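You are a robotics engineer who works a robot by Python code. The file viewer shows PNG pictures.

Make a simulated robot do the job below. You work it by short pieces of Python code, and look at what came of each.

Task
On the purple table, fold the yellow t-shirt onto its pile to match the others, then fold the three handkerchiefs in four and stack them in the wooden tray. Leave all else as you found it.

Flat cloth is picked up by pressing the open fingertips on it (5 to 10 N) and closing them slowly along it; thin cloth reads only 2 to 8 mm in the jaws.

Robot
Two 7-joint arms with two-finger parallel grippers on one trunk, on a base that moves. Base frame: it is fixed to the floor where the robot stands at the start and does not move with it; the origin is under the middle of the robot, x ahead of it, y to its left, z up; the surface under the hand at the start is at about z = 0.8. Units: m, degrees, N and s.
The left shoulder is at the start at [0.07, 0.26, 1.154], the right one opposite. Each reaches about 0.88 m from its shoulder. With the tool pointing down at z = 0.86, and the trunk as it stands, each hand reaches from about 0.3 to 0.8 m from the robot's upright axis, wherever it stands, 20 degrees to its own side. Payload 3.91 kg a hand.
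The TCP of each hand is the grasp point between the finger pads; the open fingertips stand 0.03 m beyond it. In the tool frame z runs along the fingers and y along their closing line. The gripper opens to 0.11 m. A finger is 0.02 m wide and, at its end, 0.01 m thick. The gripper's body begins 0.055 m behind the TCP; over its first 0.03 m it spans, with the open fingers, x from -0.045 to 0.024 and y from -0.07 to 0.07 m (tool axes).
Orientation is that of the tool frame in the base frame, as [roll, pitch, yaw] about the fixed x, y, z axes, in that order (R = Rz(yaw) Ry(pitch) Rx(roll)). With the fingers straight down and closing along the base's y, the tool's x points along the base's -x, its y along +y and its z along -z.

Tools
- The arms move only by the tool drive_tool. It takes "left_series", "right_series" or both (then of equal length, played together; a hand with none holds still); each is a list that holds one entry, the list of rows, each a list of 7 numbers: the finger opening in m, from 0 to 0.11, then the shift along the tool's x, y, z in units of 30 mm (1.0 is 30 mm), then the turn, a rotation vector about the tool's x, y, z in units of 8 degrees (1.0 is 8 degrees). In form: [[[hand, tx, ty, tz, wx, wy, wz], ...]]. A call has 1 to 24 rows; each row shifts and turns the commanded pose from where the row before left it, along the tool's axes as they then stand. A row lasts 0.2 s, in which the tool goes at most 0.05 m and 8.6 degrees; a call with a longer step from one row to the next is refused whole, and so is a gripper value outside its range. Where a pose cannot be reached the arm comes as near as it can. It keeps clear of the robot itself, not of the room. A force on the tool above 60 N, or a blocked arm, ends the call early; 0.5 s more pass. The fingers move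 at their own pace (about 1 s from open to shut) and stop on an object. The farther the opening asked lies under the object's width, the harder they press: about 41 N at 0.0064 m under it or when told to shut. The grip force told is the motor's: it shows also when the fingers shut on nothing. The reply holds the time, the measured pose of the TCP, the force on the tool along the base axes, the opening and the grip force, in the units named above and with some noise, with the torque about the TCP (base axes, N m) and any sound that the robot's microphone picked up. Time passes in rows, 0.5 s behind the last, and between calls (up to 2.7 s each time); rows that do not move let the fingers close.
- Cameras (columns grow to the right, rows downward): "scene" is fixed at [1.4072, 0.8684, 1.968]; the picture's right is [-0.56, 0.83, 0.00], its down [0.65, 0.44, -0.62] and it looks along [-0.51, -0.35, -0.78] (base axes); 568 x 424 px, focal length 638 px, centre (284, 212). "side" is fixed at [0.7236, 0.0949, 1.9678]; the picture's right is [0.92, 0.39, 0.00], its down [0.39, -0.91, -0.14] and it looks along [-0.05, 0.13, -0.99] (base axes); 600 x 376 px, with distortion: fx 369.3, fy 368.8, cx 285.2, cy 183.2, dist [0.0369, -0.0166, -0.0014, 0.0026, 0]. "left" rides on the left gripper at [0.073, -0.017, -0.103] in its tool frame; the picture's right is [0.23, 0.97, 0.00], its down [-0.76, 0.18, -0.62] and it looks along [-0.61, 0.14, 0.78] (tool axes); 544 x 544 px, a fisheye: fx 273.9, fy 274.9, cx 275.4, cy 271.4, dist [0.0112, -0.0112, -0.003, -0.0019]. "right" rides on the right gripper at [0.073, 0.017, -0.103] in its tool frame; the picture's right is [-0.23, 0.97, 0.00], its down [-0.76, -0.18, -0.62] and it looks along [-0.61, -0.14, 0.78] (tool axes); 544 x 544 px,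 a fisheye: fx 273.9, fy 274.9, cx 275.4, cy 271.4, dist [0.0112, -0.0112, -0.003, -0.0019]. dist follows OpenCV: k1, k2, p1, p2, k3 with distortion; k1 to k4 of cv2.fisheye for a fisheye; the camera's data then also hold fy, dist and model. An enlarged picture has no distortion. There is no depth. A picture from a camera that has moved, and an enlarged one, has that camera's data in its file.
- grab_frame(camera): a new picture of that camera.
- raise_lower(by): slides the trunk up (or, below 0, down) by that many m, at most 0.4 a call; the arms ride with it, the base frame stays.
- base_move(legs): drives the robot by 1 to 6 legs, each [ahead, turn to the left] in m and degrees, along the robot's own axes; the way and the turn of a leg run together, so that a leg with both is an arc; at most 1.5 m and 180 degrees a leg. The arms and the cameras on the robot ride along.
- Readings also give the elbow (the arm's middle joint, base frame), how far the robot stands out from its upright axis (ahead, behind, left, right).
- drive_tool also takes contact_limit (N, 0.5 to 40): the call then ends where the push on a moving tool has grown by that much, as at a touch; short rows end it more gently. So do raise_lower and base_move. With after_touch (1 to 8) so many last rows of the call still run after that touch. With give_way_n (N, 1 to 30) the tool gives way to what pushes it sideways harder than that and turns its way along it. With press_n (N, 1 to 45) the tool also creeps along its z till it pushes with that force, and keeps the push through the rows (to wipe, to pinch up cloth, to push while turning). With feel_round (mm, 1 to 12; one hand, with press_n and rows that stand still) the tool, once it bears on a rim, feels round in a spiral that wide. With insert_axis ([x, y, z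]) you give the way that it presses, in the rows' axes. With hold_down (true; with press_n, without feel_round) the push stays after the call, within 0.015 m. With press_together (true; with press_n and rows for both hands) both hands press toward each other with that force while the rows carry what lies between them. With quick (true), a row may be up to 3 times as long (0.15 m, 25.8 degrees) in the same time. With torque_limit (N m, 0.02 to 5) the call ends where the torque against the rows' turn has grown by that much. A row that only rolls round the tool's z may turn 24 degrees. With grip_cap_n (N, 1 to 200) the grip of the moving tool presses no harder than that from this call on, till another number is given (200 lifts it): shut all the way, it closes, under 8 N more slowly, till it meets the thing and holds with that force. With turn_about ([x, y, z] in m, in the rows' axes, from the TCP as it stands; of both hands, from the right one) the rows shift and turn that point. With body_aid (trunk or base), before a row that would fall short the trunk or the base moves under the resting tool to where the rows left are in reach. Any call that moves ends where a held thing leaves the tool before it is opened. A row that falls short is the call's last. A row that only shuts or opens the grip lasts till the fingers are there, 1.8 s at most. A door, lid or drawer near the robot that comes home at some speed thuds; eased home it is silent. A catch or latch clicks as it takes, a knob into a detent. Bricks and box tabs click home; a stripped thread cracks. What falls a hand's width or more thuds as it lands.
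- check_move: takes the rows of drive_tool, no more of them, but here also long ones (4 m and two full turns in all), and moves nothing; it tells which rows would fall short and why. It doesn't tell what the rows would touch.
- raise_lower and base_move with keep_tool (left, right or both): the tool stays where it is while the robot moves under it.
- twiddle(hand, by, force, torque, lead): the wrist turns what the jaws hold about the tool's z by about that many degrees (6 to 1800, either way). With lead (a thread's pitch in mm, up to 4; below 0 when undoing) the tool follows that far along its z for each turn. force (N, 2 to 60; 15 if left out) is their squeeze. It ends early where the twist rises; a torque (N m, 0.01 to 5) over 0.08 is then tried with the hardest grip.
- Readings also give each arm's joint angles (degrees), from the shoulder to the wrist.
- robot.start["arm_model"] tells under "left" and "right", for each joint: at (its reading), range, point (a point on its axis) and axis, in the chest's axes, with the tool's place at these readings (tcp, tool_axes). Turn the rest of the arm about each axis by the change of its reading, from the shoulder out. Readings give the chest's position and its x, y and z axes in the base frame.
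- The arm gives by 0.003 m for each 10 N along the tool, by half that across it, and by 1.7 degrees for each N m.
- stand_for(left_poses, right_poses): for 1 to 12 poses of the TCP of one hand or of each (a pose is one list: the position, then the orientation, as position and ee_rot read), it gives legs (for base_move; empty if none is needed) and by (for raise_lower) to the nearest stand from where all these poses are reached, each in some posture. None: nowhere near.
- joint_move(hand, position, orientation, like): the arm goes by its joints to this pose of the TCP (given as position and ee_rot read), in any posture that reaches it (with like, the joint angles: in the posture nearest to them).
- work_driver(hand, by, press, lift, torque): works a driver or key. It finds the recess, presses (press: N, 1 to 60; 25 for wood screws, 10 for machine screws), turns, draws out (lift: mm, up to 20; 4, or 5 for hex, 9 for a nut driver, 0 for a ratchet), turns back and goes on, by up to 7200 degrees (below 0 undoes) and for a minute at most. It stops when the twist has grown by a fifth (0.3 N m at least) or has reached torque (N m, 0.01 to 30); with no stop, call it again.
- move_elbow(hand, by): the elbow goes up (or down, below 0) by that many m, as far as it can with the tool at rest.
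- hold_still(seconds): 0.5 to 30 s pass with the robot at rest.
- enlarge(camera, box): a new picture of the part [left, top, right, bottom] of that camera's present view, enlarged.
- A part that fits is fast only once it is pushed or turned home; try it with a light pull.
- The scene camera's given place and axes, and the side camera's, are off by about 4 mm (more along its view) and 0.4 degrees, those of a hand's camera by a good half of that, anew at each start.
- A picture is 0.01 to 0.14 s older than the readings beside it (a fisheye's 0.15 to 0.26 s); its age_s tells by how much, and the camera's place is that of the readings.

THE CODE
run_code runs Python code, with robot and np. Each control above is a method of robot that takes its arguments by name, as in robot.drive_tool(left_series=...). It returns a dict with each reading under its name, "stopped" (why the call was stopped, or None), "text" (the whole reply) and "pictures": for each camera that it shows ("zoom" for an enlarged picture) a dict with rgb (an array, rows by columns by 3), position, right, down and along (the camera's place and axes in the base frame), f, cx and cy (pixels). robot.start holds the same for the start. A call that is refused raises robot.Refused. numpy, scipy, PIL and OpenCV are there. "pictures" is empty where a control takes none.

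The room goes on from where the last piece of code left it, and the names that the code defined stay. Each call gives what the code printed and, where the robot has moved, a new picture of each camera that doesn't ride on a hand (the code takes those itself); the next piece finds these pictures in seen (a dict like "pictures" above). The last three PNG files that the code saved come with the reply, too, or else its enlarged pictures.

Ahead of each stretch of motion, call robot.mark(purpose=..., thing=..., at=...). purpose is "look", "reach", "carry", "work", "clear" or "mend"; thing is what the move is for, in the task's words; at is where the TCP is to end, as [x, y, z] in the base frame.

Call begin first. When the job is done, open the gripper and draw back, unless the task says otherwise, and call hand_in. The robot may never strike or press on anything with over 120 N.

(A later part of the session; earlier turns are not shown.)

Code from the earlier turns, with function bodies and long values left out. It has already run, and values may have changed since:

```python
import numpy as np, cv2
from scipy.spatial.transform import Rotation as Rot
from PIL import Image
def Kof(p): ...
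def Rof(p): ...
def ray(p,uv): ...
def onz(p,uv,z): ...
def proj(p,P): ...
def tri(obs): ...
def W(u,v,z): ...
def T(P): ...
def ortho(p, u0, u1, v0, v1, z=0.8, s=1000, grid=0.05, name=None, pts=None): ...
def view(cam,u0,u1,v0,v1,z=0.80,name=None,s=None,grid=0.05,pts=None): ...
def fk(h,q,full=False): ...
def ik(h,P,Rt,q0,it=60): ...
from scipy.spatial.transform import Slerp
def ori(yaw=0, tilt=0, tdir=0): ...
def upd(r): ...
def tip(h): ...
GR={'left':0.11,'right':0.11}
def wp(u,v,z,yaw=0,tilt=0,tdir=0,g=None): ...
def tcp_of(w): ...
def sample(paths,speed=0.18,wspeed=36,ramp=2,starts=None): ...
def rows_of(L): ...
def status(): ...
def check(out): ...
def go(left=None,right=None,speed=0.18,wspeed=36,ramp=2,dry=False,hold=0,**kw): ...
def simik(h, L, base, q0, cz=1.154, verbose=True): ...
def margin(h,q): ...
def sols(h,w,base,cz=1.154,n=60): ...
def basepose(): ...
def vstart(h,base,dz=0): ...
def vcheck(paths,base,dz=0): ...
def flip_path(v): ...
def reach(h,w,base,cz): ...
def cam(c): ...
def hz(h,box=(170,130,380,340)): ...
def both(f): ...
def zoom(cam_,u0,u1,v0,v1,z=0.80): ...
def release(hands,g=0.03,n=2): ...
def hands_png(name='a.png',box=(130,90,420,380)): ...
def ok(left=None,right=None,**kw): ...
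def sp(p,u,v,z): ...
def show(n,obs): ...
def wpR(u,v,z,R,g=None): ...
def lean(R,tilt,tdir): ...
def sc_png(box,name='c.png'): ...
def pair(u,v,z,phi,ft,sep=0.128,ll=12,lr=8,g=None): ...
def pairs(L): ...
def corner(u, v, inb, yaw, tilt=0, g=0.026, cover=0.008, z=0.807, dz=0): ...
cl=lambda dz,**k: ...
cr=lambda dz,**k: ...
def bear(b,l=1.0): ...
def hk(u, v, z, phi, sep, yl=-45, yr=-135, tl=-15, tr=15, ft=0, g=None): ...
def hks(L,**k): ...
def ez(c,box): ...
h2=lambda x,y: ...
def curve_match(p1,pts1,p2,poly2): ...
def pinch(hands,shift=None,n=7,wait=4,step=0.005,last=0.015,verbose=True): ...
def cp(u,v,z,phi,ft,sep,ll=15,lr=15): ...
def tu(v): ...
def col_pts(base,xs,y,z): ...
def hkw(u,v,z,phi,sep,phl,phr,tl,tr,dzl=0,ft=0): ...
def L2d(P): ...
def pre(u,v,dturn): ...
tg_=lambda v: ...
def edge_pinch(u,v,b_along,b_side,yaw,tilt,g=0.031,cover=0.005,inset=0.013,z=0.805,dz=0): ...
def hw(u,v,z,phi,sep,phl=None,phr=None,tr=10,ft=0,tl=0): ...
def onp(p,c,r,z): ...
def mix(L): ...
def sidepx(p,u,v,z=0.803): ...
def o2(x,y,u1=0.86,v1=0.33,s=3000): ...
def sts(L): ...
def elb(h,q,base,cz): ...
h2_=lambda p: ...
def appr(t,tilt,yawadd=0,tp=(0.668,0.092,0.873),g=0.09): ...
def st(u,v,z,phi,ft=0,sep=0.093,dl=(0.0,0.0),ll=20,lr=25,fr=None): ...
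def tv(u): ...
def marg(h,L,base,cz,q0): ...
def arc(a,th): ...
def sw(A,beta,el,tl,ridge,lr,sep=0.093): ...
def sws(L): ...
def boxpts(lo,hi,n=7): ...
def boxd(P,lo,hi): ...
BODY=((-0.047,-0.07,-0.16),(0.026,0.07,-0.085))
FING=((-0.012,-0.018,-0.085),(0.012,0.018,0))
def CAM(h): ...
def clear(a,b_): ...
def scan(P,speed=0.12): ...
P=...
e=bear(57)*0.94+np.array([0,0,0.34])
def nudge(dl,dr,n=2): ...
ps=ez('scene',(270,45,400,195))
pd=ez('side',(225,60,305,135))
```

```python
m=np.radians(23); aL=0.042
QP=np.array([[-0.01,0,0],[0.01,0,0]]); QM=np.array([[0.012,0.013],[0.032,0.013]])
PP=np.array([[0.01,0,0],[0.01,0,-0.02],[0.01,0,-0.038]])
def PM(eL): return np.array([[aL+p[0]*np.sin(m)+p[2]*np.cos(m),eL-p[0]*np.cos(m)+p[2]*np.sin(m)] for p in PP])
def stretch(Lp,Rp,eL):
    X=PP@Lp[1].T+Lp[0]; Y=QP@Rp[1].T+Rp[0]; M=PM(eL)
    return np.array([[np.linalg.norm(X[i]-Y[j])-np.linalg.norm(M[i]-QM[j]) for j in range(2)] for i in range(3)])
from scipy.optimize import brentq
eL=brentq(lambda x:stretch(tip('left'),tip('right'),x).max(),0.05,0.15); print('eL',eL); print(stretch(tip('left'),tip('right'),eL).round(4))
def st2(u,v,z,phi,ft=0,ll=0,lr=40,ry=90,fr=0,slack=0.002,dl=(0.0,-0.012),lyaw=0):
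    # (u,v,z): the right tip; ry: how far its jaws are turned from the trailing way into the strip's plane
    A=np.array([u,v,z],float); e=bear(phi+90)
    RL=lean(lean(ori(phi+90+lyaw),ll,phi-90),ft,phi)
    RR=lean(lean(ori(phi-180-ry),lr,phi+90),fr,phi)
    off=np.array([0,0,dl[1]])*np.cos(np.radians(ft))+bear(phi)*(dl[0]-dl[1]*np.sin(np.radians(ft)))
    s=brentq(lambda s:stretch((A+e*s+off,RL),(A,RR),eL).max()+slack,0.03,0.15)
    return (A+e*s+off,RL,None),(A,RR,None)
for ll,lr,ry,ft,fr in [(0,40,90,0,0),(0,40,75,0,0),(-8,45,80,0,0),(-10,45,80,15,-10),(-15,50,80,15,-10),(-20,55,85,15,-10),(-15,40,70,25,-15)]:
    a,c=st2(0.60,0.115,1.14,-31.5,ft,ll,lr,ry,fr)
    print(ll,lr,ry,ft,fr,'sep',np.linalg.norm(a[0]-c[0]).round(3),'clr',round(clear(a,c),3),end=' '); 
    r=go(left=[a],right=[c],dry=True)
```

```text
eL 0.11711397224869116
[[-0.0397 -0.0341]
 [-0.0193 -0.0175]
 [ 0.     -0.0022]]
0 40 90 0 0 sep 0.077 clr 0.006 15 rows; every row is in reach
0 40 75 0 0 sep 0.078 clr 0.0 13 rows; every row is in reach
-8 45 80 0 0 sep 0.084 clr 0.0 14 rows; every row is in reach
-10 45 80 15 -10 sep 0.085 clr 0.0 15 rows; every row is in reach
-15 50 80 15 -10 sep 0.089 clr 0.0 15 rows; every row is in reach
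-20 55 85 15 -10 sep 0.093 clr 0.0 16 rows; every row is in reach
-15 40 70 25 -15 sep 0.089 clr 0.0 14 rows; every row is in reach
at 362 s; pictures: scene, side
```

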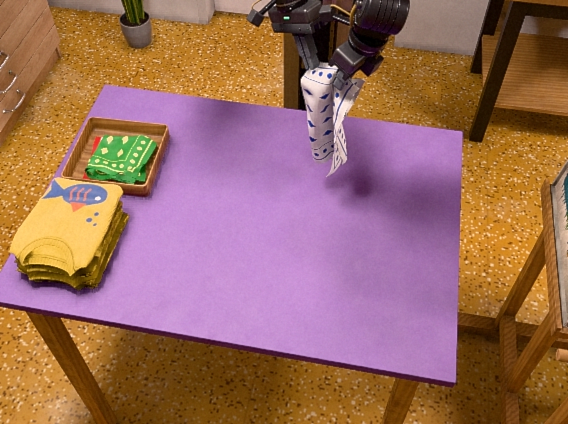

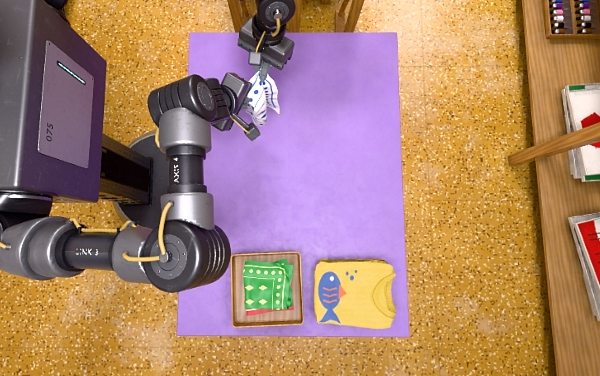

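```python
def rotv(ax,deg): return Rot.from_rotvec(np.array(ax,float)/np.linalg.norm(ax)*np.radians(deg)).as_matrix()
def st3(A,phi,th,muL,bL,muR,bR,slack=0.002,da=0.018):
    # A: right tip. th: the strip's slope at the hands (0 hanging, 90 trailing level). mu: turn in the cloth's plane away from the natural angle, b: bend (+ puts the hand's body to the trailing / upper side)
    A=np.array(A,float); e=bear(phi+90); t=bear(phi); up=np.array([0,0,1.]); th=np.radians(th)
    a=-up*np.cos(th)+t*np.sin(th); n=t*np.cos(th)+up*np.sin(th)
    def fr(ang,b):
        z=np.cos(ang)*a+np.sin(ang)*e; x=np.sin(ang)*a-np.cos(ang)*e; b=np.radians(b)
        z=z*np.cos(b)-n*np.sin(b); return np.c_[x,np.cross(z,x),z]
    RL=fr(m-np.radians(muL),bL); RR=fr(np.radians(90-muR),bR)
    s=brentq(lambda s:stretch((A+e*s+a*da,RL),(A,RR),eL).max()+slack,0.02,0.15)
    return (A+e*s+a*da,RL,None),(A,RR,None)
def cubepts(h):
    y=-0.017 if h=='left' else 0.017; sg=1 if h=='left' else -1
    al=np.array([-0.61,0.14*sg,0.78]); rt=np.array([0.23*sg,0.97,0]); dn=np.array([-0.76,0.18*sg,-0.62]); o=np.array([0.073,y,-0.133])
    g=boxpts((-0.016,-0.016,-0.032),(0.016,0.016,0.002),4); C=o+g@np.array([rt,dn,al])
    arm=np.linspace([0.03,y*0.5,-0.18],o-al*0.02,6)
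    return np.vstack([C,arm])
BODY2=((-0.047,-0.072,-0.17),(0.026,0.072,-0.085)); WR=((-0.05,-0.05,-0.30),(0.05,0.05,-0.17)); FING=((-0.014,-0.02,-0.085),(0.014,0.02,0))
HP={h:np.vstack([boxpts(*BODY2),boxpts(*WR,5),boxpts(*FING,4),cubepts(h)]) for h in ('left','right')}
def clear(a,c):
    X=(HP['left']@a[1].T+a[0]-c[0])@c[1]; Y=(HP['right']@c[1].T+c[0]-a[0])@a[1]
    d=min(min(boxd(X,*B),boxd(Y,*B)) for B in (BODY2,WR,FING))
    CL=cubepts('left')@a[1].T+a[0]; CR=cubepts('right')@c[1].T+c[0]
    return min(d,np.linalg.norm(CL[:,None]-CR[None],axis=2).min()-0.005)
print('now',clear(tip('left'),tip('right')))
for args in [(0,5,0,30,0),(0,5,0,20,0),(0,10,0,30,0),(0,5,-20,35,20),(0,5,20,35,-20),(0,5,25,40,-25),(0,5,-25,40,25),(0,10,-25,45,25),(0,10,25,45,-25),(0,0,20,30,-15),
             (45,10,25,25,20),(45,10,10,20,35),(45,10,35,30,10),(80,10,55,10,45),(80,10,75,25,45),(80,15,70,20,40),(80,15,50,0,45),(80,20,60,15,45),(80,20,60,15,35)]:
    a,c=st3((0.6,0.11,1.14),-31.5,*args); print(args,'sep',np.linalg.norm(a[0]-c[0]).round(3),'clr',round(clear(a,c),3),'Lz',a[1][:,2].round(2),'Rz',c[1][:,2].round(2))
```

```text
now 0.011213477594807036
(0, 5, 0, 30, 0) sep 0.095 clr 0.003 Lz [ 0.16  0.26 -0.95] Rz [ 0.45  0.74 -0.5 ]
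(0, 5, 0, 20, 0) sep 0.097 clr 0.019 Lz [ 0.16  0.26 -0.95] Rz [ 0.49  0.8  -0.34]
(0, 10, 0, 30, 0) sep 0.092 clr 0.015 Lz [ 0.12  0.19 -0.97] Rz [ 0.45  0.74 -0.5 ]
(0, 5, -20, 35, 20) sep 0.093 clr 0.002 Lz [ 0.44  0.07 -0.89] Rz [ 0.11  0.84 -0.54]
(0, 5, 20, 35, -20) sep 0.093 clr 0.026 Lz [-0.14  0.43 -0.89] Rz [ 0.69  0.48 -0.54]
(0, 5, 25, 40, -25) sep 0.092 clr 0.046 Lz [-0.21  0.46 -0.86] Rz [ 0.72  0.37 -0.58]
(0, 5, -25, 40, 25) sep 0.092 clr 0.005 Lz [ 0.51  0.02 -0.86] Rz [ 0.    0.81 -0.58]
(0, 10, -25, 45, 25) sep 0.089 clr 0.0 Lz [ 0.47 -0.05 -0.88] Rz [-0.03  0.77 -0.64]
(0, 10, 25, 45, -25) sep 0.089 clr 0.043 Lz [-0.25  0.39 -0.88] Rz [ 0.7   0.33 -0.64]
(0, 0, 20, 30, -15) sep 0.097 clr 0.021 Lz [-0.1   0.49 -0.86] Rz [ 0.66  0.58 -0.48]
(45, 10, 25, 25, 20) sep 0.091 clr 0.004 Lz [ 0.38  0.   -0.92] Rz [ 0.48  0.71 -0.52]
(45, 10, 10, 20, 35) sep 0.093 clr 0.025 Lz [ 0.59 -0.1  -0.8 ] Rz [ 0.23  0.76 -0.6 ]
(45, 10, 35, 30, 10) sep 0.089 clr 0.006 Lz [ 0.23  0.07 -0.97] Rz [ 0.64  0.61 -0.47]
(80, 10, 55, 10, 45) sep 0.089 clr 0.0 Lz [ 0.42 -0.1  -0.9 ] Rz [ 0.36  0.59 -0.72]
(80, 10, 75, 25, 45) sep 0.082 clr 0.007 Lz [ 0.1   0.01 -1.  ] Rz [ 0.48  0.46 -0.75]
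(80, 15, 70, 20, 40) sep 0.083 clr 0.008 Lz [ 0.17 -0.05 -0.98] Rz [ 0.5   0.54 -0.68]
(80, 15, 50, 0, 45) sep 0.087 clr 0.0 Lz [ 0.47 -0.18 -0.86] Rz [ 0.26  0.67 -0.7 ]
(80, 20, 60, 15, 45) sep 0.083 clr 0.0 Lz [ 0.3  -0.16 -0.94] Rz [ 0.41  0.55 -0.73]
(80, 20, 60, 15, 35) sep 0.083 clr 0.008 Lz [ 0.3  -0.16 -0.94] Rz [ 0.51  0.62 -0.6 ]
at 362 s; pictures: none, as the robot has not moved
```

```python
import itertools
baseT=arc(0.16,-56); print(baseT)
qL0=[122,21,-121,96,-51,42,-130]; qR0=[100,20,-100,110,-50,-10,60]
def ikerr(h,w,base,q0,cz=1.276):
    Rb=Rot.from_euler('z',base[2],degrees=True).as_matrix(); o=np.array([base[0],base[1],cz])
    q,e,ea=ik(h,Rb.T@(w[0]-0.03*w[1][:,2]-o),Rb.T@w[1],np.array(q0,float)); return e+ea*0.003,q
res=[]
for muL,bL,muR,bR in itertools.product((0,8,15),(-40,-30,-20,0,20),(25,35,45),(-20,0,20,30,40)):
    if bL*bR>0: continue
    a,c=st3((0.595,-0.28,1.10),-87.5,0,muL,bL,muR,bR); cl_=clear(a,c)
    if cl_<0.014: continue
    a2,c2=st3((0.60,-0.43,0.95),-87.5,0,muL,bL,muR,bR)
    e1,q1=ikerr('left',a,baseT,qL0); e2,q2=ikerr('right',c,baseT,qR0); e3,q3=ikerr('left',a2,baseT,q1); e4,q4=ikerr('right',c2,baseT,q2)
    res.append((max(e1,e2,e3,e4),muL,bL,muR,bR,cl_,q1,q2,(e1,e2,e3,e4)))
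res.sort(key=lambda x:(round(x[0],3),x[1]+0.3*x[3]+0.2*abs(x[2])))
for x in res[:22]: print(round(x[0],3),x[1:5],round(x[5],3),x[6].round(0),x[7].round(0),np.round(x[8],3))
```

```text
(0.263, -0.01, -55.6)
0.0 (0, -20, 25, 30) 0.017 [ 131.   13. -128.  142.  -64.  -15.  -96.] [ 76.  24. -85. 121. -26. -10.  94.] [0. 0. 0. 0.]
0.0 (0, -20, 25, 40) 0.028 [ 131.   13. -128.  142.  -64.  -15.  -96.] [ 75.  24. -84. 113. -27.   7.  90.] [0. 0. 0. 0.]
0.0 (0, -20, 35, 40) 0.021 [ 131.   12. -128.  142.  -64.  -15.  -96.] [ 79.  21. -83. 111. -34.   9. 101.] [0. 0. 0. 0.]
0.0 (8, 0, 25, 0) 0.019 [ 130.   14. -127.  124.  -63.   14. -111.] [ 87.  11. -95. 135. -41. -60. 126.] [0. 0. 0. 0.]
0.0 (8, 0, 25, 20) 0.019 [ 130.   14. -127.  124.  -63.   14. -111.] [ 77.  23. -87. 127. -27. -26.  99.] [0. 0. 0. 0.]
0.0 (8, 0, 25, 30) 0.02 [ 130.   14. -127.  124.  -63.   14. -111.] [ 76.  24. -85. 121. -26. -10.  94.] [0. 0. 0. 0.]
0.0 (8, 0, 25, 40) 0.022 [ 130.   14. -127.  124.  -63.   14. -111.] [ 75.  24. -84. 113. -27.   7.  90.] [0. 0. 0. 0.]
0.0 (0, -20, 45, 40) 0.017 [ 132.   12. -129.  142.  -63.  -15.  -96.] [ 84.  18. -83. 108. -41.  13. 109.] [0. 0. 0. 0.]
0.0 (8, -20, 25, 0) 0.014 [ 131.   21. -126.  140.  -60.  -12. -103.] [ 87.  11. -95. 135. -41. -60. 126.] [0. 0. 0. 0.]
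0.0 (8, -20, 25, 20) 0.025 [ 131.   21. -126.  140.  -60.  -12. -103.] [ 77.  23. -87. 127. -27. -26.  99.] [0. 0. 0. 0.]
0.0 (8, -20, 25, 30) 0.032 [ 131.   21. -126.  140.  -60.  -12. -103.] [ 76.  24. -85. 121. -26. -10.  94.] [0. 0. 0. 0.]
0.0 (8, -20, 25, 40) 0.039 [ 131.   21. -126.  140.  -60.  -12. -103.] [ 75.  24. -84. 113. -27.   7.  90.] [0. 0. 0. 0.]
0.0 (8, -20, 35, 40) 0.021 [ 131.   21. -126.  140.  -60.  -12. -103.] [ 79.  21. -83. 111. -34.   9. 101.] [0. 0. 0. 0.]
0.0 (15, 0, 25, 0) 0.037 [ 129.   19. -126.  123.  -60.   17. -115.] [ 87.  11. -95. 135. -41. -60. 126.] [0. 0. 0. 0.]
0.0 (15, 0, 25, 20) 0.037 [ 129.   19. -126.  123.  -60.   17. -115.] [ 77.  23. -87. 127. -27. -26.  99.] [0. 0. 0. 0.]
0.0 (15, 0, 25, 30) 0.039 [ 129.   19. -126.  123.  -60.   17. -115.] [ 76.  24. -85. 121. -26. -10.  94.] [0. 0. 0. 0.]
0.0 (15, 0, 25, 40) 0.039 [ 129.   19. -126.  123.  -60.   17. -115.] [ 75.  24. -84. 113. -27.   7.  90.] [0. 0. 0. 0.]
0.0 (15, 0, 35, 0) 0.02 [ 129.   19. -126.  123.  -60.   17. -115.] [ 99.   5. -96. 133. -55. -47. 149.] [0. 0. 0. 0.]
0.0 (15, 0, 35, 20) 0.02 [ 129.   19. -126.  123.  -60.   17. -115.] [ 86.  19. -87. 125. -38. -21. 114.] [0. 0. 0. 0.]
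0.0 (15, 0, 35, 30) 0.021 [ 129.   19. -126.  123.  -60.   17. -115.] [ 82.  21. -85. 119. -35.  -6. 107.] [0. 0. 0. 0.]
0.0 (15, 0, 35, 40) 0.022 [ 129.   19. -126.  123.  -60.   17. -115.] [ 79.  21. -83. 111. -34.   9. 101.] [0. 0. 0. 0.]
0.0 (15, -20, 25, 0) 0.033 [ 130.   28. -125.  139.  -57.   -8. -109.] [ 87.  11. -95. 135. -41. -60. 126.] [0. 0. 0. 0.]
at 362 s; pictures: none, as the robot has not moved
```

```python
def blend(K0,K1,n=6,fr=lambda s:s,fl=lambda s:s,slack=0.003):
    out={'left':[],'right':[]}
    for s in np.linspace(0,1,n+1)[1:]:
        RL=Slerp([0,1],Rot.from_matrix([K0[0][1],K1[0][1]]))(np.clip(fl(s),0,1)).as_matrix(); RR=Slerp([0,1],Rot.from_matrix([K0[1][1],K1[1][1]]))(np.clip(fr(s),0,1)).as_matrix()
        A=K0[1][0]*(1-s)+K1[1][0]*s; d=(K0[0][0]-K0[1][0])*(1-s)+(K1[0][0]-K1[1][0])*s; e=d*[1,1,0]; e/=np.linalg.norm(e)
        k=brentq(lambda k:stretch((A+d+e*k,RL),(A,RR),eL).max()+slack,-0.04,0.05)
        out['left'].append((A+d+e*k,RL,None)); out['right'].append((A,RR,None))
    return out
def scan(P,speed=0.12):
    out=sample(P,speed); Z=list(zip(out['left'],out['right']))
    print('stretch',[round(float(stretch(a,c,eL).max()),4) for a,c in Z]); print('clr',[round(float(clear(a,c)),3) for a,c in Z])
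K0=(tip('left'),tip('right')); K1=st3((0.595,0.11,1.14),-31.5,0,5,-15,28,30)
P=blend(K0,K1,8,fr=lambda s:s/0.85,fl=lambda s:(s-0.35)/0.65,slack=0.004)
scan(P); print(ok(**P))
```

```text
stretch [0.0, -0.0011, -0.0031, -0.004, -0.0041, -0.004, -0.0042, -0.0042, -0.0041, -0.004, -0.004, -0.004, -0.0041, -0.0041, -0.0041, -0.0041, -0.004]
clr [0.011, 0.011, 0.009, 0.007, 0.003, 0.003, 0.007, 0.012, 0.023, 0.032, 0.037, 0.041, 0.042, 0.04, 0.029, 0.019, 0.015]
16 rows; every row is in reach
True
at 362 s; pictures: scene, side
```

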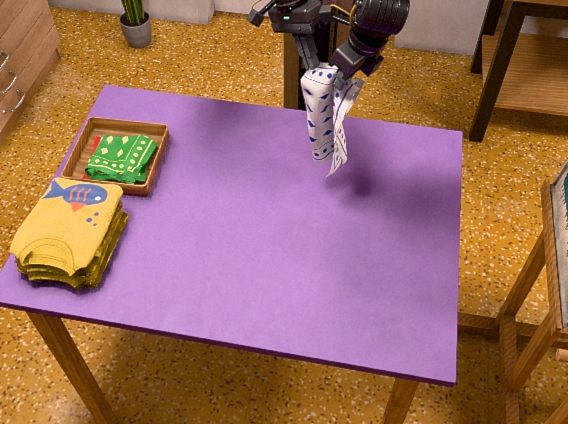

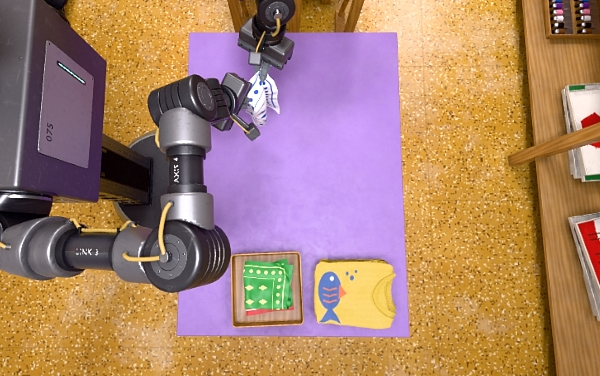

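```python
Km=((tip('left')[0]+bear(58)*0.003,tip('left')[1]),(tip('right')[0]+np.array([-0.003,-0.003,0.001]),lean(ori(-31.5-180-12),42,58.5)))
Pa=blend(K0,Km,2,slack=0.003); Km=(Pa['left'][-1],Pa['right'][-1])
Pb=blend(Km,K1,7,fr=lambda s:s/0.85,fl=lambda s:(s-0.2)/0.8,slack=0.004)
P={h:Pa[h]+Pb[h] for h in Pa}
scan(P)
if ok(**P):
    r=go(**P); status(); print('stretch now',stretch(tip('left'),tip('right'),eL).max())
    ps=ez('scene',(270,45,400,195)); Image.fromarray(ps['rgb']).resize((1136,848),Image.LANCZOS).save('a.png')
    hands_png('b.png',(120,70,420,370))
    pd=ez('side',(215,55,315,155)); Image.fromarray(pd['rgb']).resize((1200,752),Image.LANCZOS).save('c.png')
```

```text
stretch [0.0, -0.0008, -0.0023, -0.0032, -0.003, -0.0039, -0.004, -0.004, -0.0042, -0.0041, -0.004, -0.004, -0.004, -0.004, -0.0041, -0.004, -0.0042, -0.004]
clr [0.011, 0.014, 0.021, 0.029, 0.036, 0.03, 0.022, 0.018, 0.017, 0.021, 0.03, 0.036, 0.04, 0.041, 0.038, 0.029, 0.019, 0.015]
17 rows; every row is in reach
left tip [0.6439 0.1867 1.1229] z [ 0.37  0.12 -0.92] x [-0.5  -0.81 -0.31] gap 0.0031 gf 41.5 F [-0.3, -4.5, 0.3] q [132.2, 8.0, -122.0, 118.4, -61.9, 6.4, -110.0] elb [0.49 0.35 1.52]
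right tip [0.5949 0.1093 1.1391] z [-0.02  0.92 -0.4 ] x [-0.25 -0.4  -0.88] gap 0.0022 gf 41.1 F [0.6, 5.1, -0.3] q [76.6, 33.3, -72.4, 115.9, -38.7, 6.5, 95.9] elb [ 0.53 -0.38  1.21]
t 366.1 base uv [0.1268 0.0612] hd 0.3999999999999986 chest z 1.275 stopped None
stretch now -0.002911040809465665
at 367 s; pictures: scene, side, a.png, b.png, c.png
```

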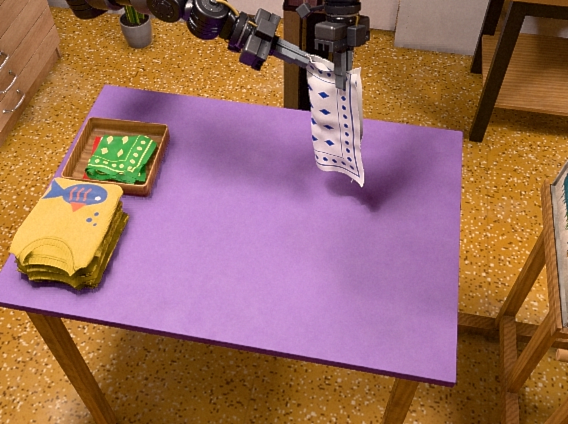

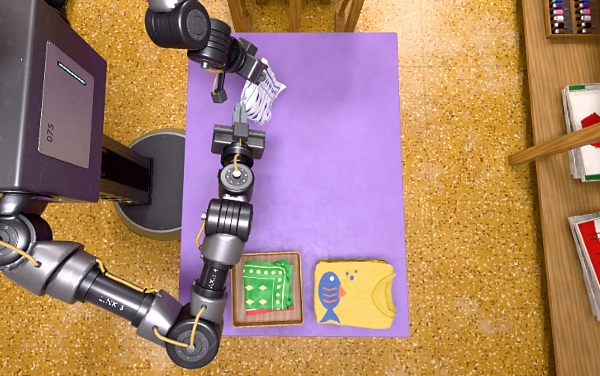

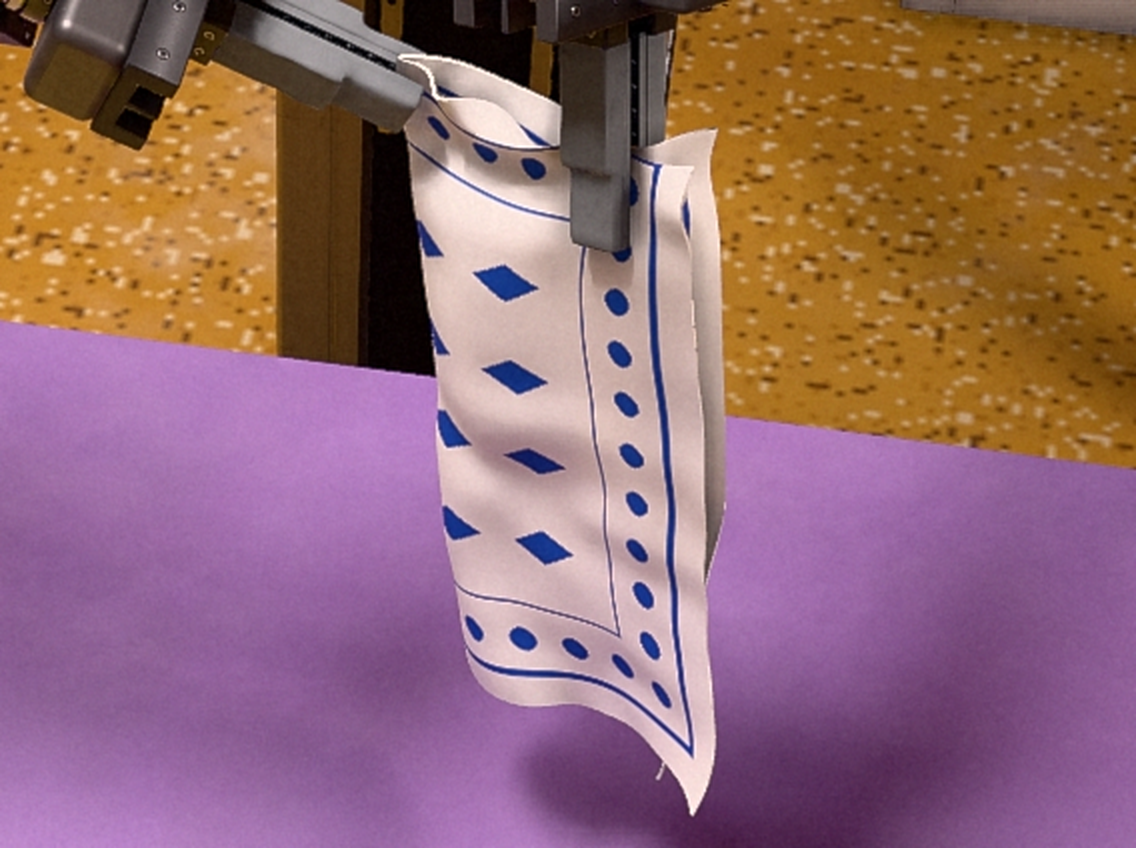

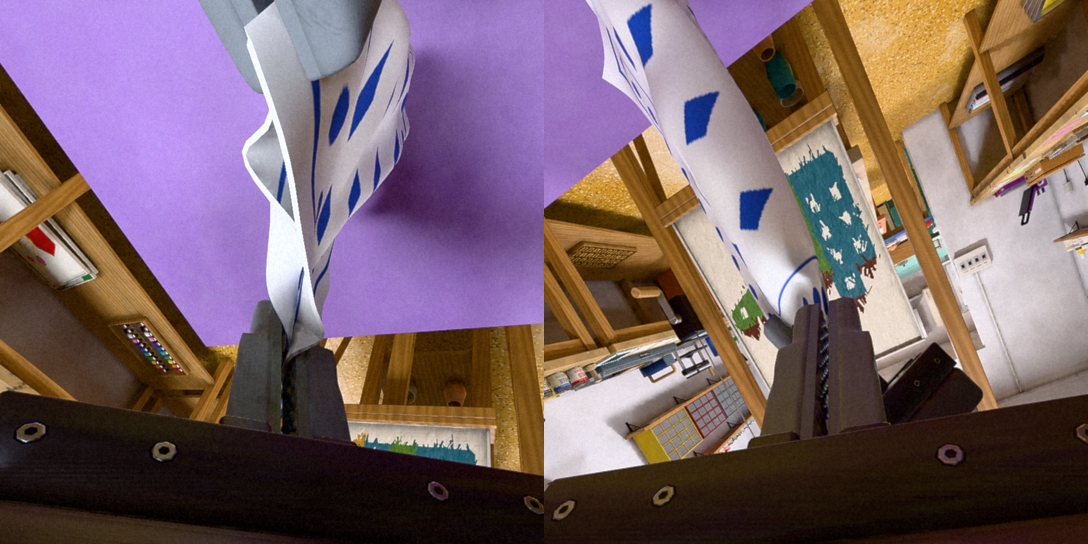

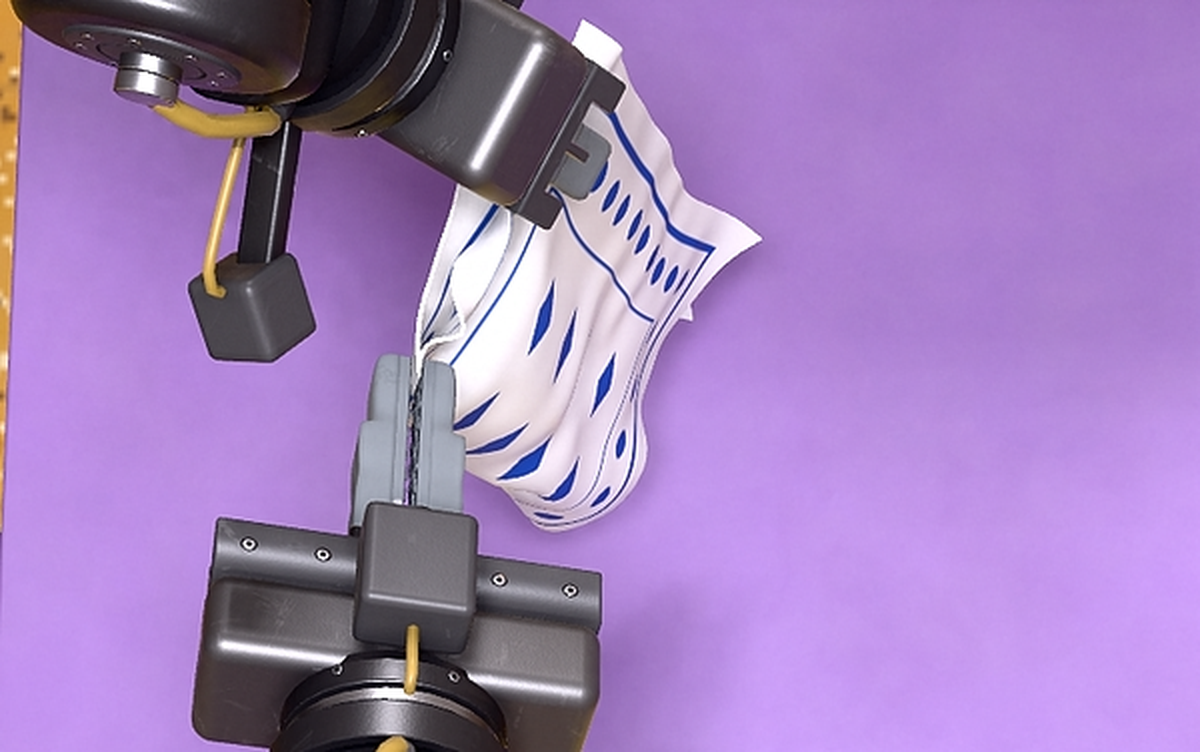

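```python
Ar=tip('right')[0]; e=bear(58.5); tt=bear(-31.5)
for n,a,c in [('top corner',(695,815),(762,238)),('other corner',(660,778),(692,320)),('line corner',(692,752),(713,248)),('inner corner',(620,635),(655,320)),('dot5',(475,628),(600,497)),('dot4',(523,638),(622,443)),('upper tip',(716,129),(582,20))]:
    X,er=tri([(ps,h2_(a)),(pd,h2_(c))]); d=T(X)-Ar; print(n,T(X).round(3),'e %.3f trail %.3f dz %.3f'%(d@e,d@tt,d[2]),er)
curve_match(ps,[h2_(x) for x in [(470,672),(500,700),(560,705),(620,722)]],pd,[h2_(x) for x in [(520,510),(560,531),(600,520),(648,470),(645,410),(660,360),(700,290)]])
d=T(onz(pd,h2_((560,531)),0.885)[0])-Ar; print('fold bottom e %.3f trail %.3f'%(d@e,d@tt))
```

```text
top corner [0.707 0.253 0.896] e 0.181 trail 0.020 dz -0.243 [0.0043, 0.0043]
other corner [0.676 0.232 0.876] e 0.147 trail 0.005 dz -0.264 [0.0012, 0.0012]
line corner [0.686 0.246 0.908] e 0.165 trail 0.006 dz -0.231 [0.0021, 0.0021]
inner corner [0.663 0.208 0.94 ] e 0.120 trail 0.006 dz -0.199 [0.0022, 0.0022]
dot5 [0.64  0.148 0.908] e 0.057 trail 0.018 dz -0.231 [0.0026, 0.0026]
dot4 [0.649 0.169 0.915] e 0.079 trail 0.015 dz -0.224 [0.003, 0.003]
upper tip [0.647 0.218 1.173] e 0.120 trail -0.012 dz 0.034 [0.0066, 0.0066]
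(235.0, 336.0) [0.62   0.1475 0.8618] [0.0, 0.0]
(250.0, 350.0) [0.6098 0.1598 0.836 ] [0.0, 0.0]
(280.0, 352.5) [0.6587 0.1892 0.8921] [0.0, 0.0]
(310.0, 361.0) [0.6691 0.2144 0.8986] [0.0, 0.0]
fold bottom e 0.041 trail 0.009
at 367 s; pictures: none, as the robot has not moved
```

```python
ps=ez('scene',(295,120,385,195)); Image.fromarray(ps['rgb']).resize((1136,848),Image.LANCZOS).save('a.png')
pd=ez('side',(230,60,300,130)); Image.fromarray(pd['rgb']).resize((1200,752),Image.LANCZOS).save('c.png')
pr=hz('right',(110,0,290,180)); pl=hz('left',(230,60,390,260))
Image.fromarray(np.hstack([pl['rgb'],pr['rgb']])).save('b.png')
```

```text
at 367 s; pictures: a.png, c.png, b.png
```

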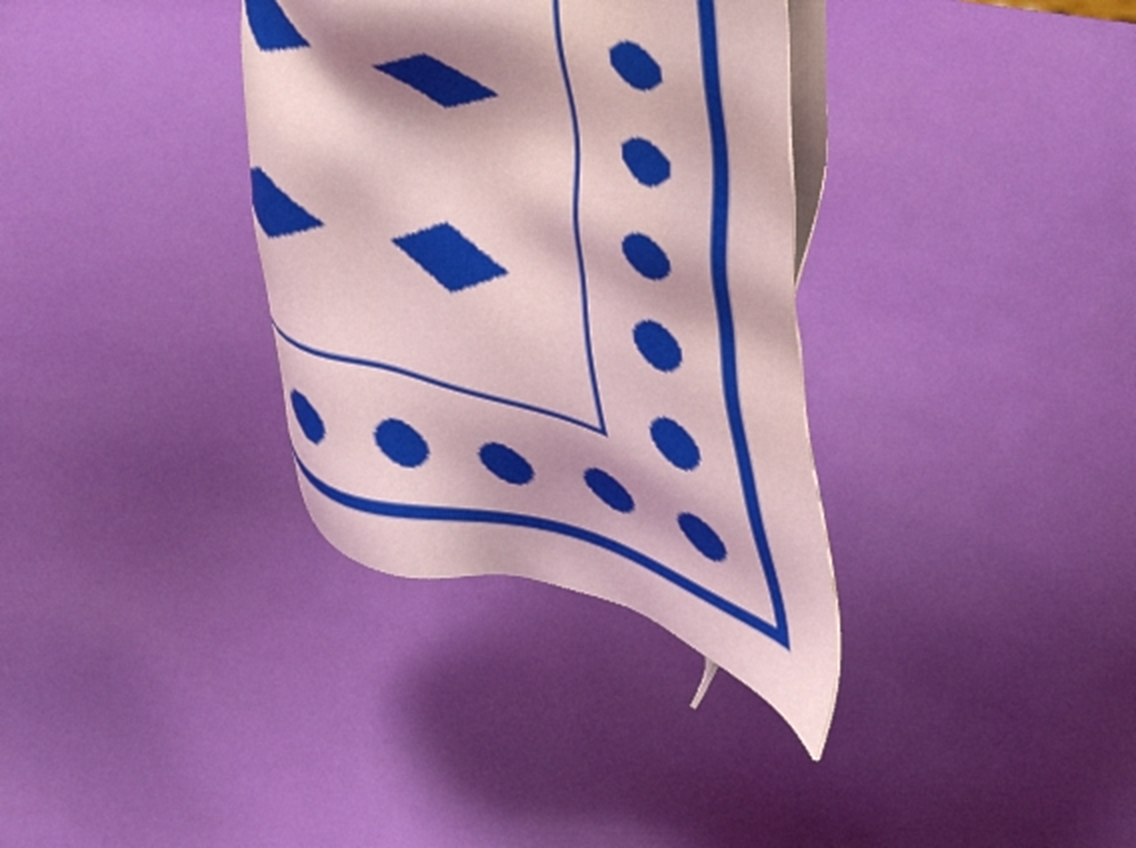

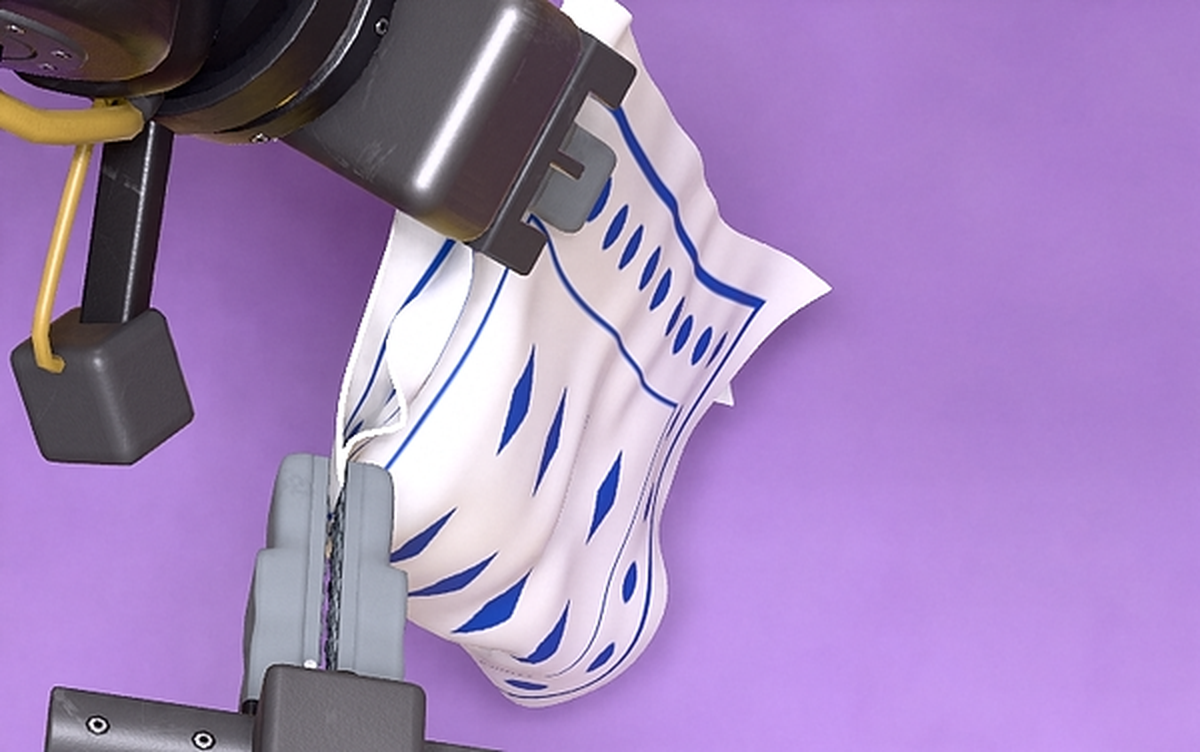

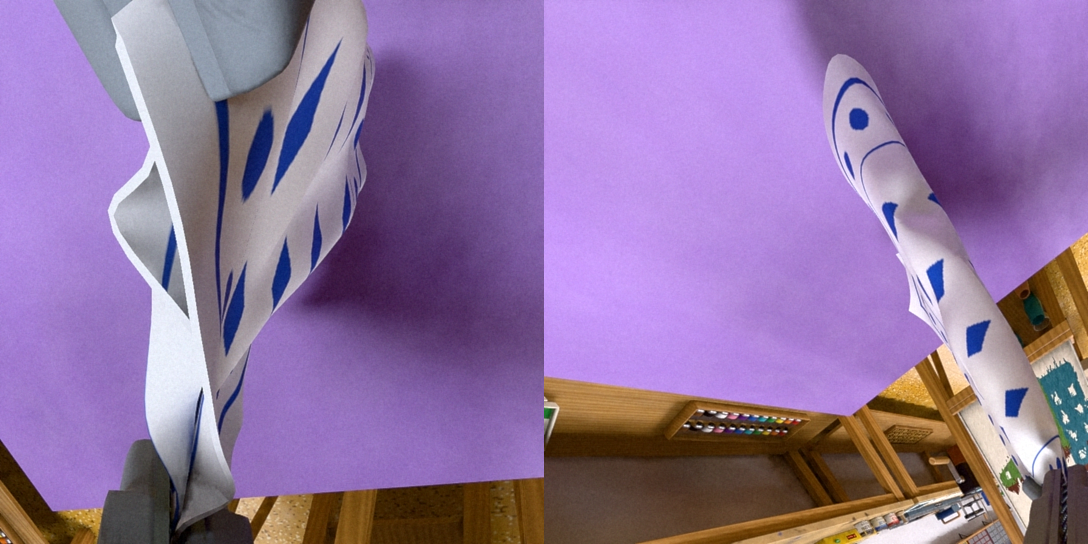

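```python
for n,a,c in [('top corner',(817,760),(831,288)),('other corner',(694,708),(733,404)),('line corner',(786,645),(762,302)),('inner corner',(604,432),(677,406)),('dot5',(308,417),(603,656)),('dot4',(402,442),(629,582)),('side dot2',(675,443),(702,348))]:
    X,er=tri([(ps,h2_(a)),(pd,h2_(c))]); d=T(X)-Ar; print(n,T(X).round(3),'e %.3f trail %.3f dz %.3f'%(d@e,d@tt,d[2]),er)
X,er=tri([(pr,(858-544,119)),(pd,h2_((527,685)))]); d=T(X)-Ar; print('dot6',T(X).round(3),'e %.3f trail %.3f dz %.3f'%(d@e,d@tt,d[2]),er)
print(globals().get('OFF'))
```

```text
top corner [0.704 0.258 0.898] e 0.184 trail 0.016 dz -0.242 [0.0011, 0.0011]
other corner [0.676 0.232 0.876] e 0.147 trail 0.005 dz -0.263 [0.001, 0.001]
line corner [0.685 0.249 0.909] e 0.166 trail 0.004 dz -0.231 [0.0007, 0.0007]
inner corner [0.663 0.208 0.937] e 0.119 trail 0.006 dz -0.202 [0.0008, 0.0008]
dot5 [0.642 0.147 0.908] e 0.057 trail 0.020 dz -0.231 [0.0005, 0.0005]
dot4 [0.649 0.167 0.912] e 0.077 trail 0.016 dz -0.227 [0.0007, 0.0007]
side dot2 [0.669 0.222 0.944] e 0.135 trail 0.005 dz -0.195 [0.0011, 0.0011]
dot6 [0.62  0.141 0.899] e 0.040 trail 0.005 dz -0.240 [0.0001, 0.0001]
{'side': array([-0.0046,  0.0057,  0.    ]), 'scene': array([-0.0035,  0.0159,  0.    ])}
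at 367 s; pictures: none, as the robot has not moved
```

```python
RHO=10
def st3(A,phi,th,muL,bL,muR,bR,slack=0.006,da=0.018):
    A=np.array(A,float); e0=bear(phi+90); t=bear(phi); up=np.array([0,0,1.]); th=np.radians(th); ro=np.radians(RHO)
    a0=-up*np.cos(th)+t*np.sin(th); n=t*np.cos(th)+up*np.sin(th)
    a=a0*np.cos(ro)-e0*np.sin(ro); e=e0*np.cos(ro)+a0*np.sin(ro)
    def fr(ang,b):
        z=np.cos(ang)*a+np.sin(ang)*e; x=np.sin(ang)*a-np.cos(ang)*e; b=np.radians(b)
        z=z*np.cos(b)-n*np.sin(b); return np.c_[x,np.cross(z,x),z]
    RL=fr(m-np.radians(muL),bL); RR=fr(np.radians(90-muR),bR)
    s=brentq(lambda s:stretch((A+e*s+a*da,RL),(A,RR),eL).max()+slack,0.02,0.15)
    return (A+e*s+a*da,RL,None),(A,RR,None)
# tray rim points (table frame)
def rimpts():
    c=np.array([0.647,-0.346]); R2=Rot.from_euler('z',2.5,degrees=True).as_matrix()[:2,:2]; P=[]
    for h_ in (0.096,0.106):
        for s in np.linspace(-h_,h_,41):
            for p in ((s,h_),(s,-h_),(h_,s),(-h_,s)): P.append([*(c+R2@np.array(p)),0.846])
    return np.array(P)
RIM=rimpts()
PILE=np.array([[u,v,0.89] for u in np.linspace(0.78,1.02,9) for v in np.linspace(-0.45,-0.26,9)])
def room(w,h,g=0.0):
    X=(np.vstack([RIM,PILE])-w[0])@w[1]
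    d=min(boxd(X,*B) for B in (BODY2,WR,((-0.011,-0.011-g/2,-0.025),(0.011,0.011+g/2,0)),((-0.014,-0.02-g/2,-0.085),(0.014,0.02+g/2,-0.025))))
    C=cubepts(h)@w[1].T+w[0]; d=min(d,np.linalg.norm(C[:,None]-np.vstack([RIM,PILE])[None],axis=2).min())
    Z=np.vstack([boxpts(*BODY2,2),boxpts(*WR,2),cubepts(h)])@w[1].T+w[0]
    return min(d,Z[:,2].min()-0.80)
baseT=arc(0.14,-55); print(baseT)
res=[]
for muL,bL,muR,bR in itertools.product((0,8,16),(25,35,45),(-25,-12,0),(45,55,65)):
    a,c=st3((0.59,-0.292,0.85),-87.5,80,muL,bL,muR,bR); cl_=clear(a,c)
    e1,q1=ikerr('left',a,baseT,[100,10,-125,130,-60,-30,-100]); e2,q2=ikerr('right',c,baseT,[70,30,-90,110,-30,-10,50])
    res.append((muL,bL,muR,bR,round(cl_,3),round(room(a,'left',0.02),3),round(room(c,'right',0.016),3),round(e1,3),round(e2,3),a[0].round(3),q1.round(0)))
for x in res:
    if x[4]>=0.012 and x[6]>0.003: print(x)
```

```text
(0.247, -0.0, -54.6)
(8, 25, -25, 55, np.float64(0.022), np.float64(0.009), np.float64(0.009), np.float64(0.061), np.float64(0.0), array([ 0.673, -0.321,  0.844]), array([  84.,   31., -137.,  119.,    2.,  -58., -159.]))
(8, 25, -25, 65, np.float64(0.015), np.float64(0.009), np.float64(0.015), np.float64(0.061), np.float64(0.0), array([ 0.673, -0.321,  0.844]), array([  84.,   31., -137.,  119.,    2.,  -58., -159.]))
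(8, 25, -12, 55, np.float64(0.017), np.float64(0.01), np.float64(0.008), np.float64(0.061), np.float64(0.0), array([ 0.676, -0.321,  0.844]), array([  84.,   31., -137.,  119.,    2.,  -58., -160.]))
(8, 25, -12, 65, np.float64(0.012), np.float64(0.01), np.float64(0.013), np.float64(0.061), np.float64(0.0), array([ 0.676, -0.321,  0.844]), array([  84.,   31., -137.,  119.,    2.,  -58., -160.]))
(8, 25, 0, 55, np.float64(0.012), np.float64(0.01), np.float64(0.007), np.float64(0.061), np.float64(0.0), array([ 0.677, -0.321,  0.844]), array([  84.,   32., -137.,  118.,    2.,  -57., -160.]))
(16, 25, -25, 55, np.float64(0.033), np.float64(0.009), np.float64(0.009), np.float64(0.062), np.float64(0.0), array([ 0.669, -0.32 ,  0.844]), array([  87.,   31., -145.,  116.,   13.,  -45., -166.]))
(16, 25, -25, 65, np.float64(0.025), np.float64(0.009), np.float64(0.015), np.float64(0.062), np.float64(0.0), array([ 0.669, -0.32 ,  0.844]), array([  87.,   31., -145.,  116.,   13.,  -45., -166.]))
(16, 25, -12, 55, np.float64(0.029), np.float64(0.009), np.float64(0.008), np.float64(0.061), np.float64(0.0), array([ 0.671, -0.32 ,  0.844]), array([  87.,   31., -145.,  116.,   13.,  -44., -167.]))
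(16, 25, -12, 65, np.float64(0.023), np.float64(0.009), np.float64(0.013), np.float64(0.061), np.float64(0.0), array([ 0.671, -0.32 ,  0.844]), array([  87.,   31., -145.,  116.,   13.,  -44., -167.]))
(16, 25, 0, 55, np.float64(0.024), np.float64(0.009), np.float64(0.007), np.float64(0.061), np.float64(0.0), array([ 0.672, -0.32 ,  0.844]), array([  87.,   31., -145.,  115.,   13.,  -44., -167.]))
(16, 25, 0, 65, np.float64(0.021), np.float64(0.009), np.float64(0.014), np.float64(0.061), np.float64(0.0), array([ 0.672, -0.32 ,  0.844]), array([  87.,   31., -145.,  115.,   13.,  -44., -167.]))
(16, 35, -25, 55, np.float64(0.012), np.float64(0.019), np.float64(0.009), np.float64(0.02), np.float64(0.0), array([ 0.667, -0.32 ,  0.845]), array([  83.,   37., -134.,  118.,   -0.,  -43., -169.]))
at 367 s; pictures: none, as the robot has not moved
```

```python
res=[]
for baseT in (arc(0.14,-55),arc(0.14,-48)):
  res=[]
  for muL,bL,muR,bR in itertools.product((0,10,20,28),(40,50,60,75,90),(-25,-10,10,25,40),(40,50,60)):
    a,c=st3((0.59,-0.295,0.853),-87.5,75,muL,bL,muR,bR); cl_=clear(a,c)
    if cl_<0.013: continue
    rr=room(c,'right',0.016)
    if rr<0.003: continue
    e1,q1=ikerr('left',a,baseT,[100,10,-125,130,-60,-30,-100]); e2,q2=ikerr('right',c,baseT,[70,30,-90,110,-30,-10,50])
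    if max(e1,e2)>0.003: continue
    res.append([muL,bL,muR,bR,round(float(cl_),3),round(float(room(a,'left',0.02)),3),round(float(rr),3),a[0].round(3),q1.round(0),q2.round(0)])
  print(baseT)
  for x in sorted(res,key=lambda x:x[0]+abs(x[2]+10)*0.4+x[1]*0.2)[:14]: print(*x)
```

```text
(0.247, -0.0, -54.6)
0 90 -10 50 0.016 0.048 0.006 [ 0.65  -0.32   0.846] [  92.    4. -129.   81.  -63.   18. -124.] [  67.   13. -104.  103.  -29.  -29.   15.]
0 90 -25 50 0.014 0.048 0.008 [ 0.648 -0.32   0.846] [  92.    4. -129.   81.  -63.   18. -123.] [  68.   15. -104.   98.  -26.  -13.   -0.]
0 75 25 40 0.015 0.047 0.006 [ 0.663 -0.322  0.845] [  93.   13. -127.   97.  -57.   -3. -118.] [  62.    1. -100.  106.  -53.  -67.   62.]
0 90 25 40 0.018 0.049 0.006 [ 0.656 -0.321  0.845] [  92.    5. -129.   80.  -63.   19. -125.] [  62.    1. -100.  106.  -53.  -67.   62.]
10 90 10 50 0.015 0.05 0.008 [ 0.655 -0.321  0.845] [  93.    4. -130.   81.  -62.   19. -134.] [  69.    6. -104.  105.  -42.  -45.   44.]
10 90 25 40 0.026 0.051 0.006 [ 0.657 -0.321  0.845] [  93.    4. -130.   80.  -62.   19. -134.] [  62.    1. -100.  106.  -53.  -67.   62.]
28 40 -25 50 0.026 0.026 0.008 [ 0.66  -0.321  0.845] [  89.   36. -136.  113.   -8.  -24. -170.] [  68.   15. -104.   98.  -26.  -13.   -0.]
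28 50 -25 50 0.014 0.033 0.008 [ 0.659 -0.321  0.845] [  87.   34. -123.  111.  -31.  -20. -162.] [  68.   15. -104.   98.  -26.  -13.   -0.]
10 75 40 40 0.014 0.048 0.01 [ 0.66  -0.321  0.845] [  93.   14. -127.   97.  -55.   -1. -129.] [  78.  -19. -117.   98.  -78.  -53.  119.]
20 90 25 40 0.02 0.05 0.006 [ 0.658 -0.321  0.845] [  93.    4. -131.   80.  -61.   20. -144.] [  62.    1. -100.  106.  -53.  -67.   62.]
20 90 40 40 0.024 0.05 0.01 [ 0.656 -0.321  0.845] [  93.    4. -131.   81.  -61.   20. -144.] [  78.  -19. -117.   98.  -78.  -53.  119.]
28 90 25 40 0.016 0.05 0.006 [ 0.659 -0.321  0.845] [  93.    4. -132.   80.  -60.   20. -152.] [  62.    1. -100.  106.  -53.  -67.   62.]
28 90 40 40 0.018 0.049 0.01 [ 0.657 -0.321  0.845] [  93.    4. -132.   81.  -60.   20. -152.] [  78.  -19. -117.   98.  -78.  -53.  119.]
(0.251, 0.007, -47.6)
0 90 -10 50 0.016 0.048 0.006 [ 0.65  -0.32   0.846] [  91.   -7. -130.   68.  -64.   24. -130.] [  66.   22. -103.  109.  -27.  -33.   16.]
0 90 -25 50 0.014 0.048 0.008 [ 0.648 -0.32   0.846] [  91.   -8. -130.   69.  -64.   24. -130.] [  67.   24. -103.  105.  -24.  -17.    0.]
0 75 25 40 0.015 0.047 0.006 [ 0.663 -0.322  0.845] [  92.    3. -125.   87.  -58.    2. -123.] [ 59.   8. -95. 111. -65. -72.  72.]
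0 90 25 40 0.018 0.049 0.006 [ 0.656 -0.321  0.845] [  91.   -7. -131.   67.  -64.   25. -132.] [ 59.   8. -95. 111. -65. -72.  72.]
10 90 10 50 0.015 0.05 0.008 [ 0.655 -0.321  0.845] [  91.   -8. -131.   68.  -63.   25. -141.] [  69.   14. -103.  111.  -42.  -49.   48.]
28 40 -10 50 0.017 0.025 0.006 [ 0.663 -0.322  0.845] [  88.   26. -133.  106.  -11.  -19. -168.] [  66.   22. -103.  109.  -27.  -33.   16.]
10 90 25 40 0.026 0.051 0.006 [ 0.657 -0.321  0.845] [  91.   -8. -132.   67.  -63.   25. -141.] [ 59.   8. -95. 111. -65. -72.  72.]
28 40 -25 50 0.026 0.026 0.008 [ 0.66  -0.321  0.845] [  88.   26. -133.  106.  -11.  -20. -168.] [  67.   24. -103.  105.  -24.  -17.    0.]
28 50 -25 50 0.014 0.033 0.008 [ 0.659 -0.321  0.845] [  87.   24. -122.  103.  -32.  -15. -162.] [  67.   24. -103.  105.  -24.  -17.    0.]
10 75 40 40 0.014 0.048 0.01 [ 0.66  -0.321  0.845] [  92.    4. -125.   87.  -56.    3. -133.] [  85.  -20. -128.  105.  -76.  -49.  137.]
20 90 25 40 0.02 0.05 0.006 [ 0.658 -0.321  0.845] [  92.   -8. -133.   68.  -62.   26. -151.] [ 59.   8. -95. 111. -65. -72.  72.]
20 90 40 40 0.024 0.05 0.01 [ 0.656 -0.321  0.845] [  92.   -8. -132.   68.  -62.   26. -150.] [  85.  -20. -128.  105.  -76.  -49.  137.]
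28 90 25 40 0.016 0.05 0.006 [ 0.659 -0.321  0.845] [  92.   -8. -133.   68.  -62.   26. -158.] [ 59.   8. -95. 111. -65. -72.  72.]
28 90 40 40 0.018 0.049 0.01 [ 0.657 -0.321  0.845] [  92.   -8. -133.   68.  -62.   26. -158.] [  85.  -20. -128.  105.  -76.  -49.  137.]
at 367 s; pictures: none, as the robot has not moved
```

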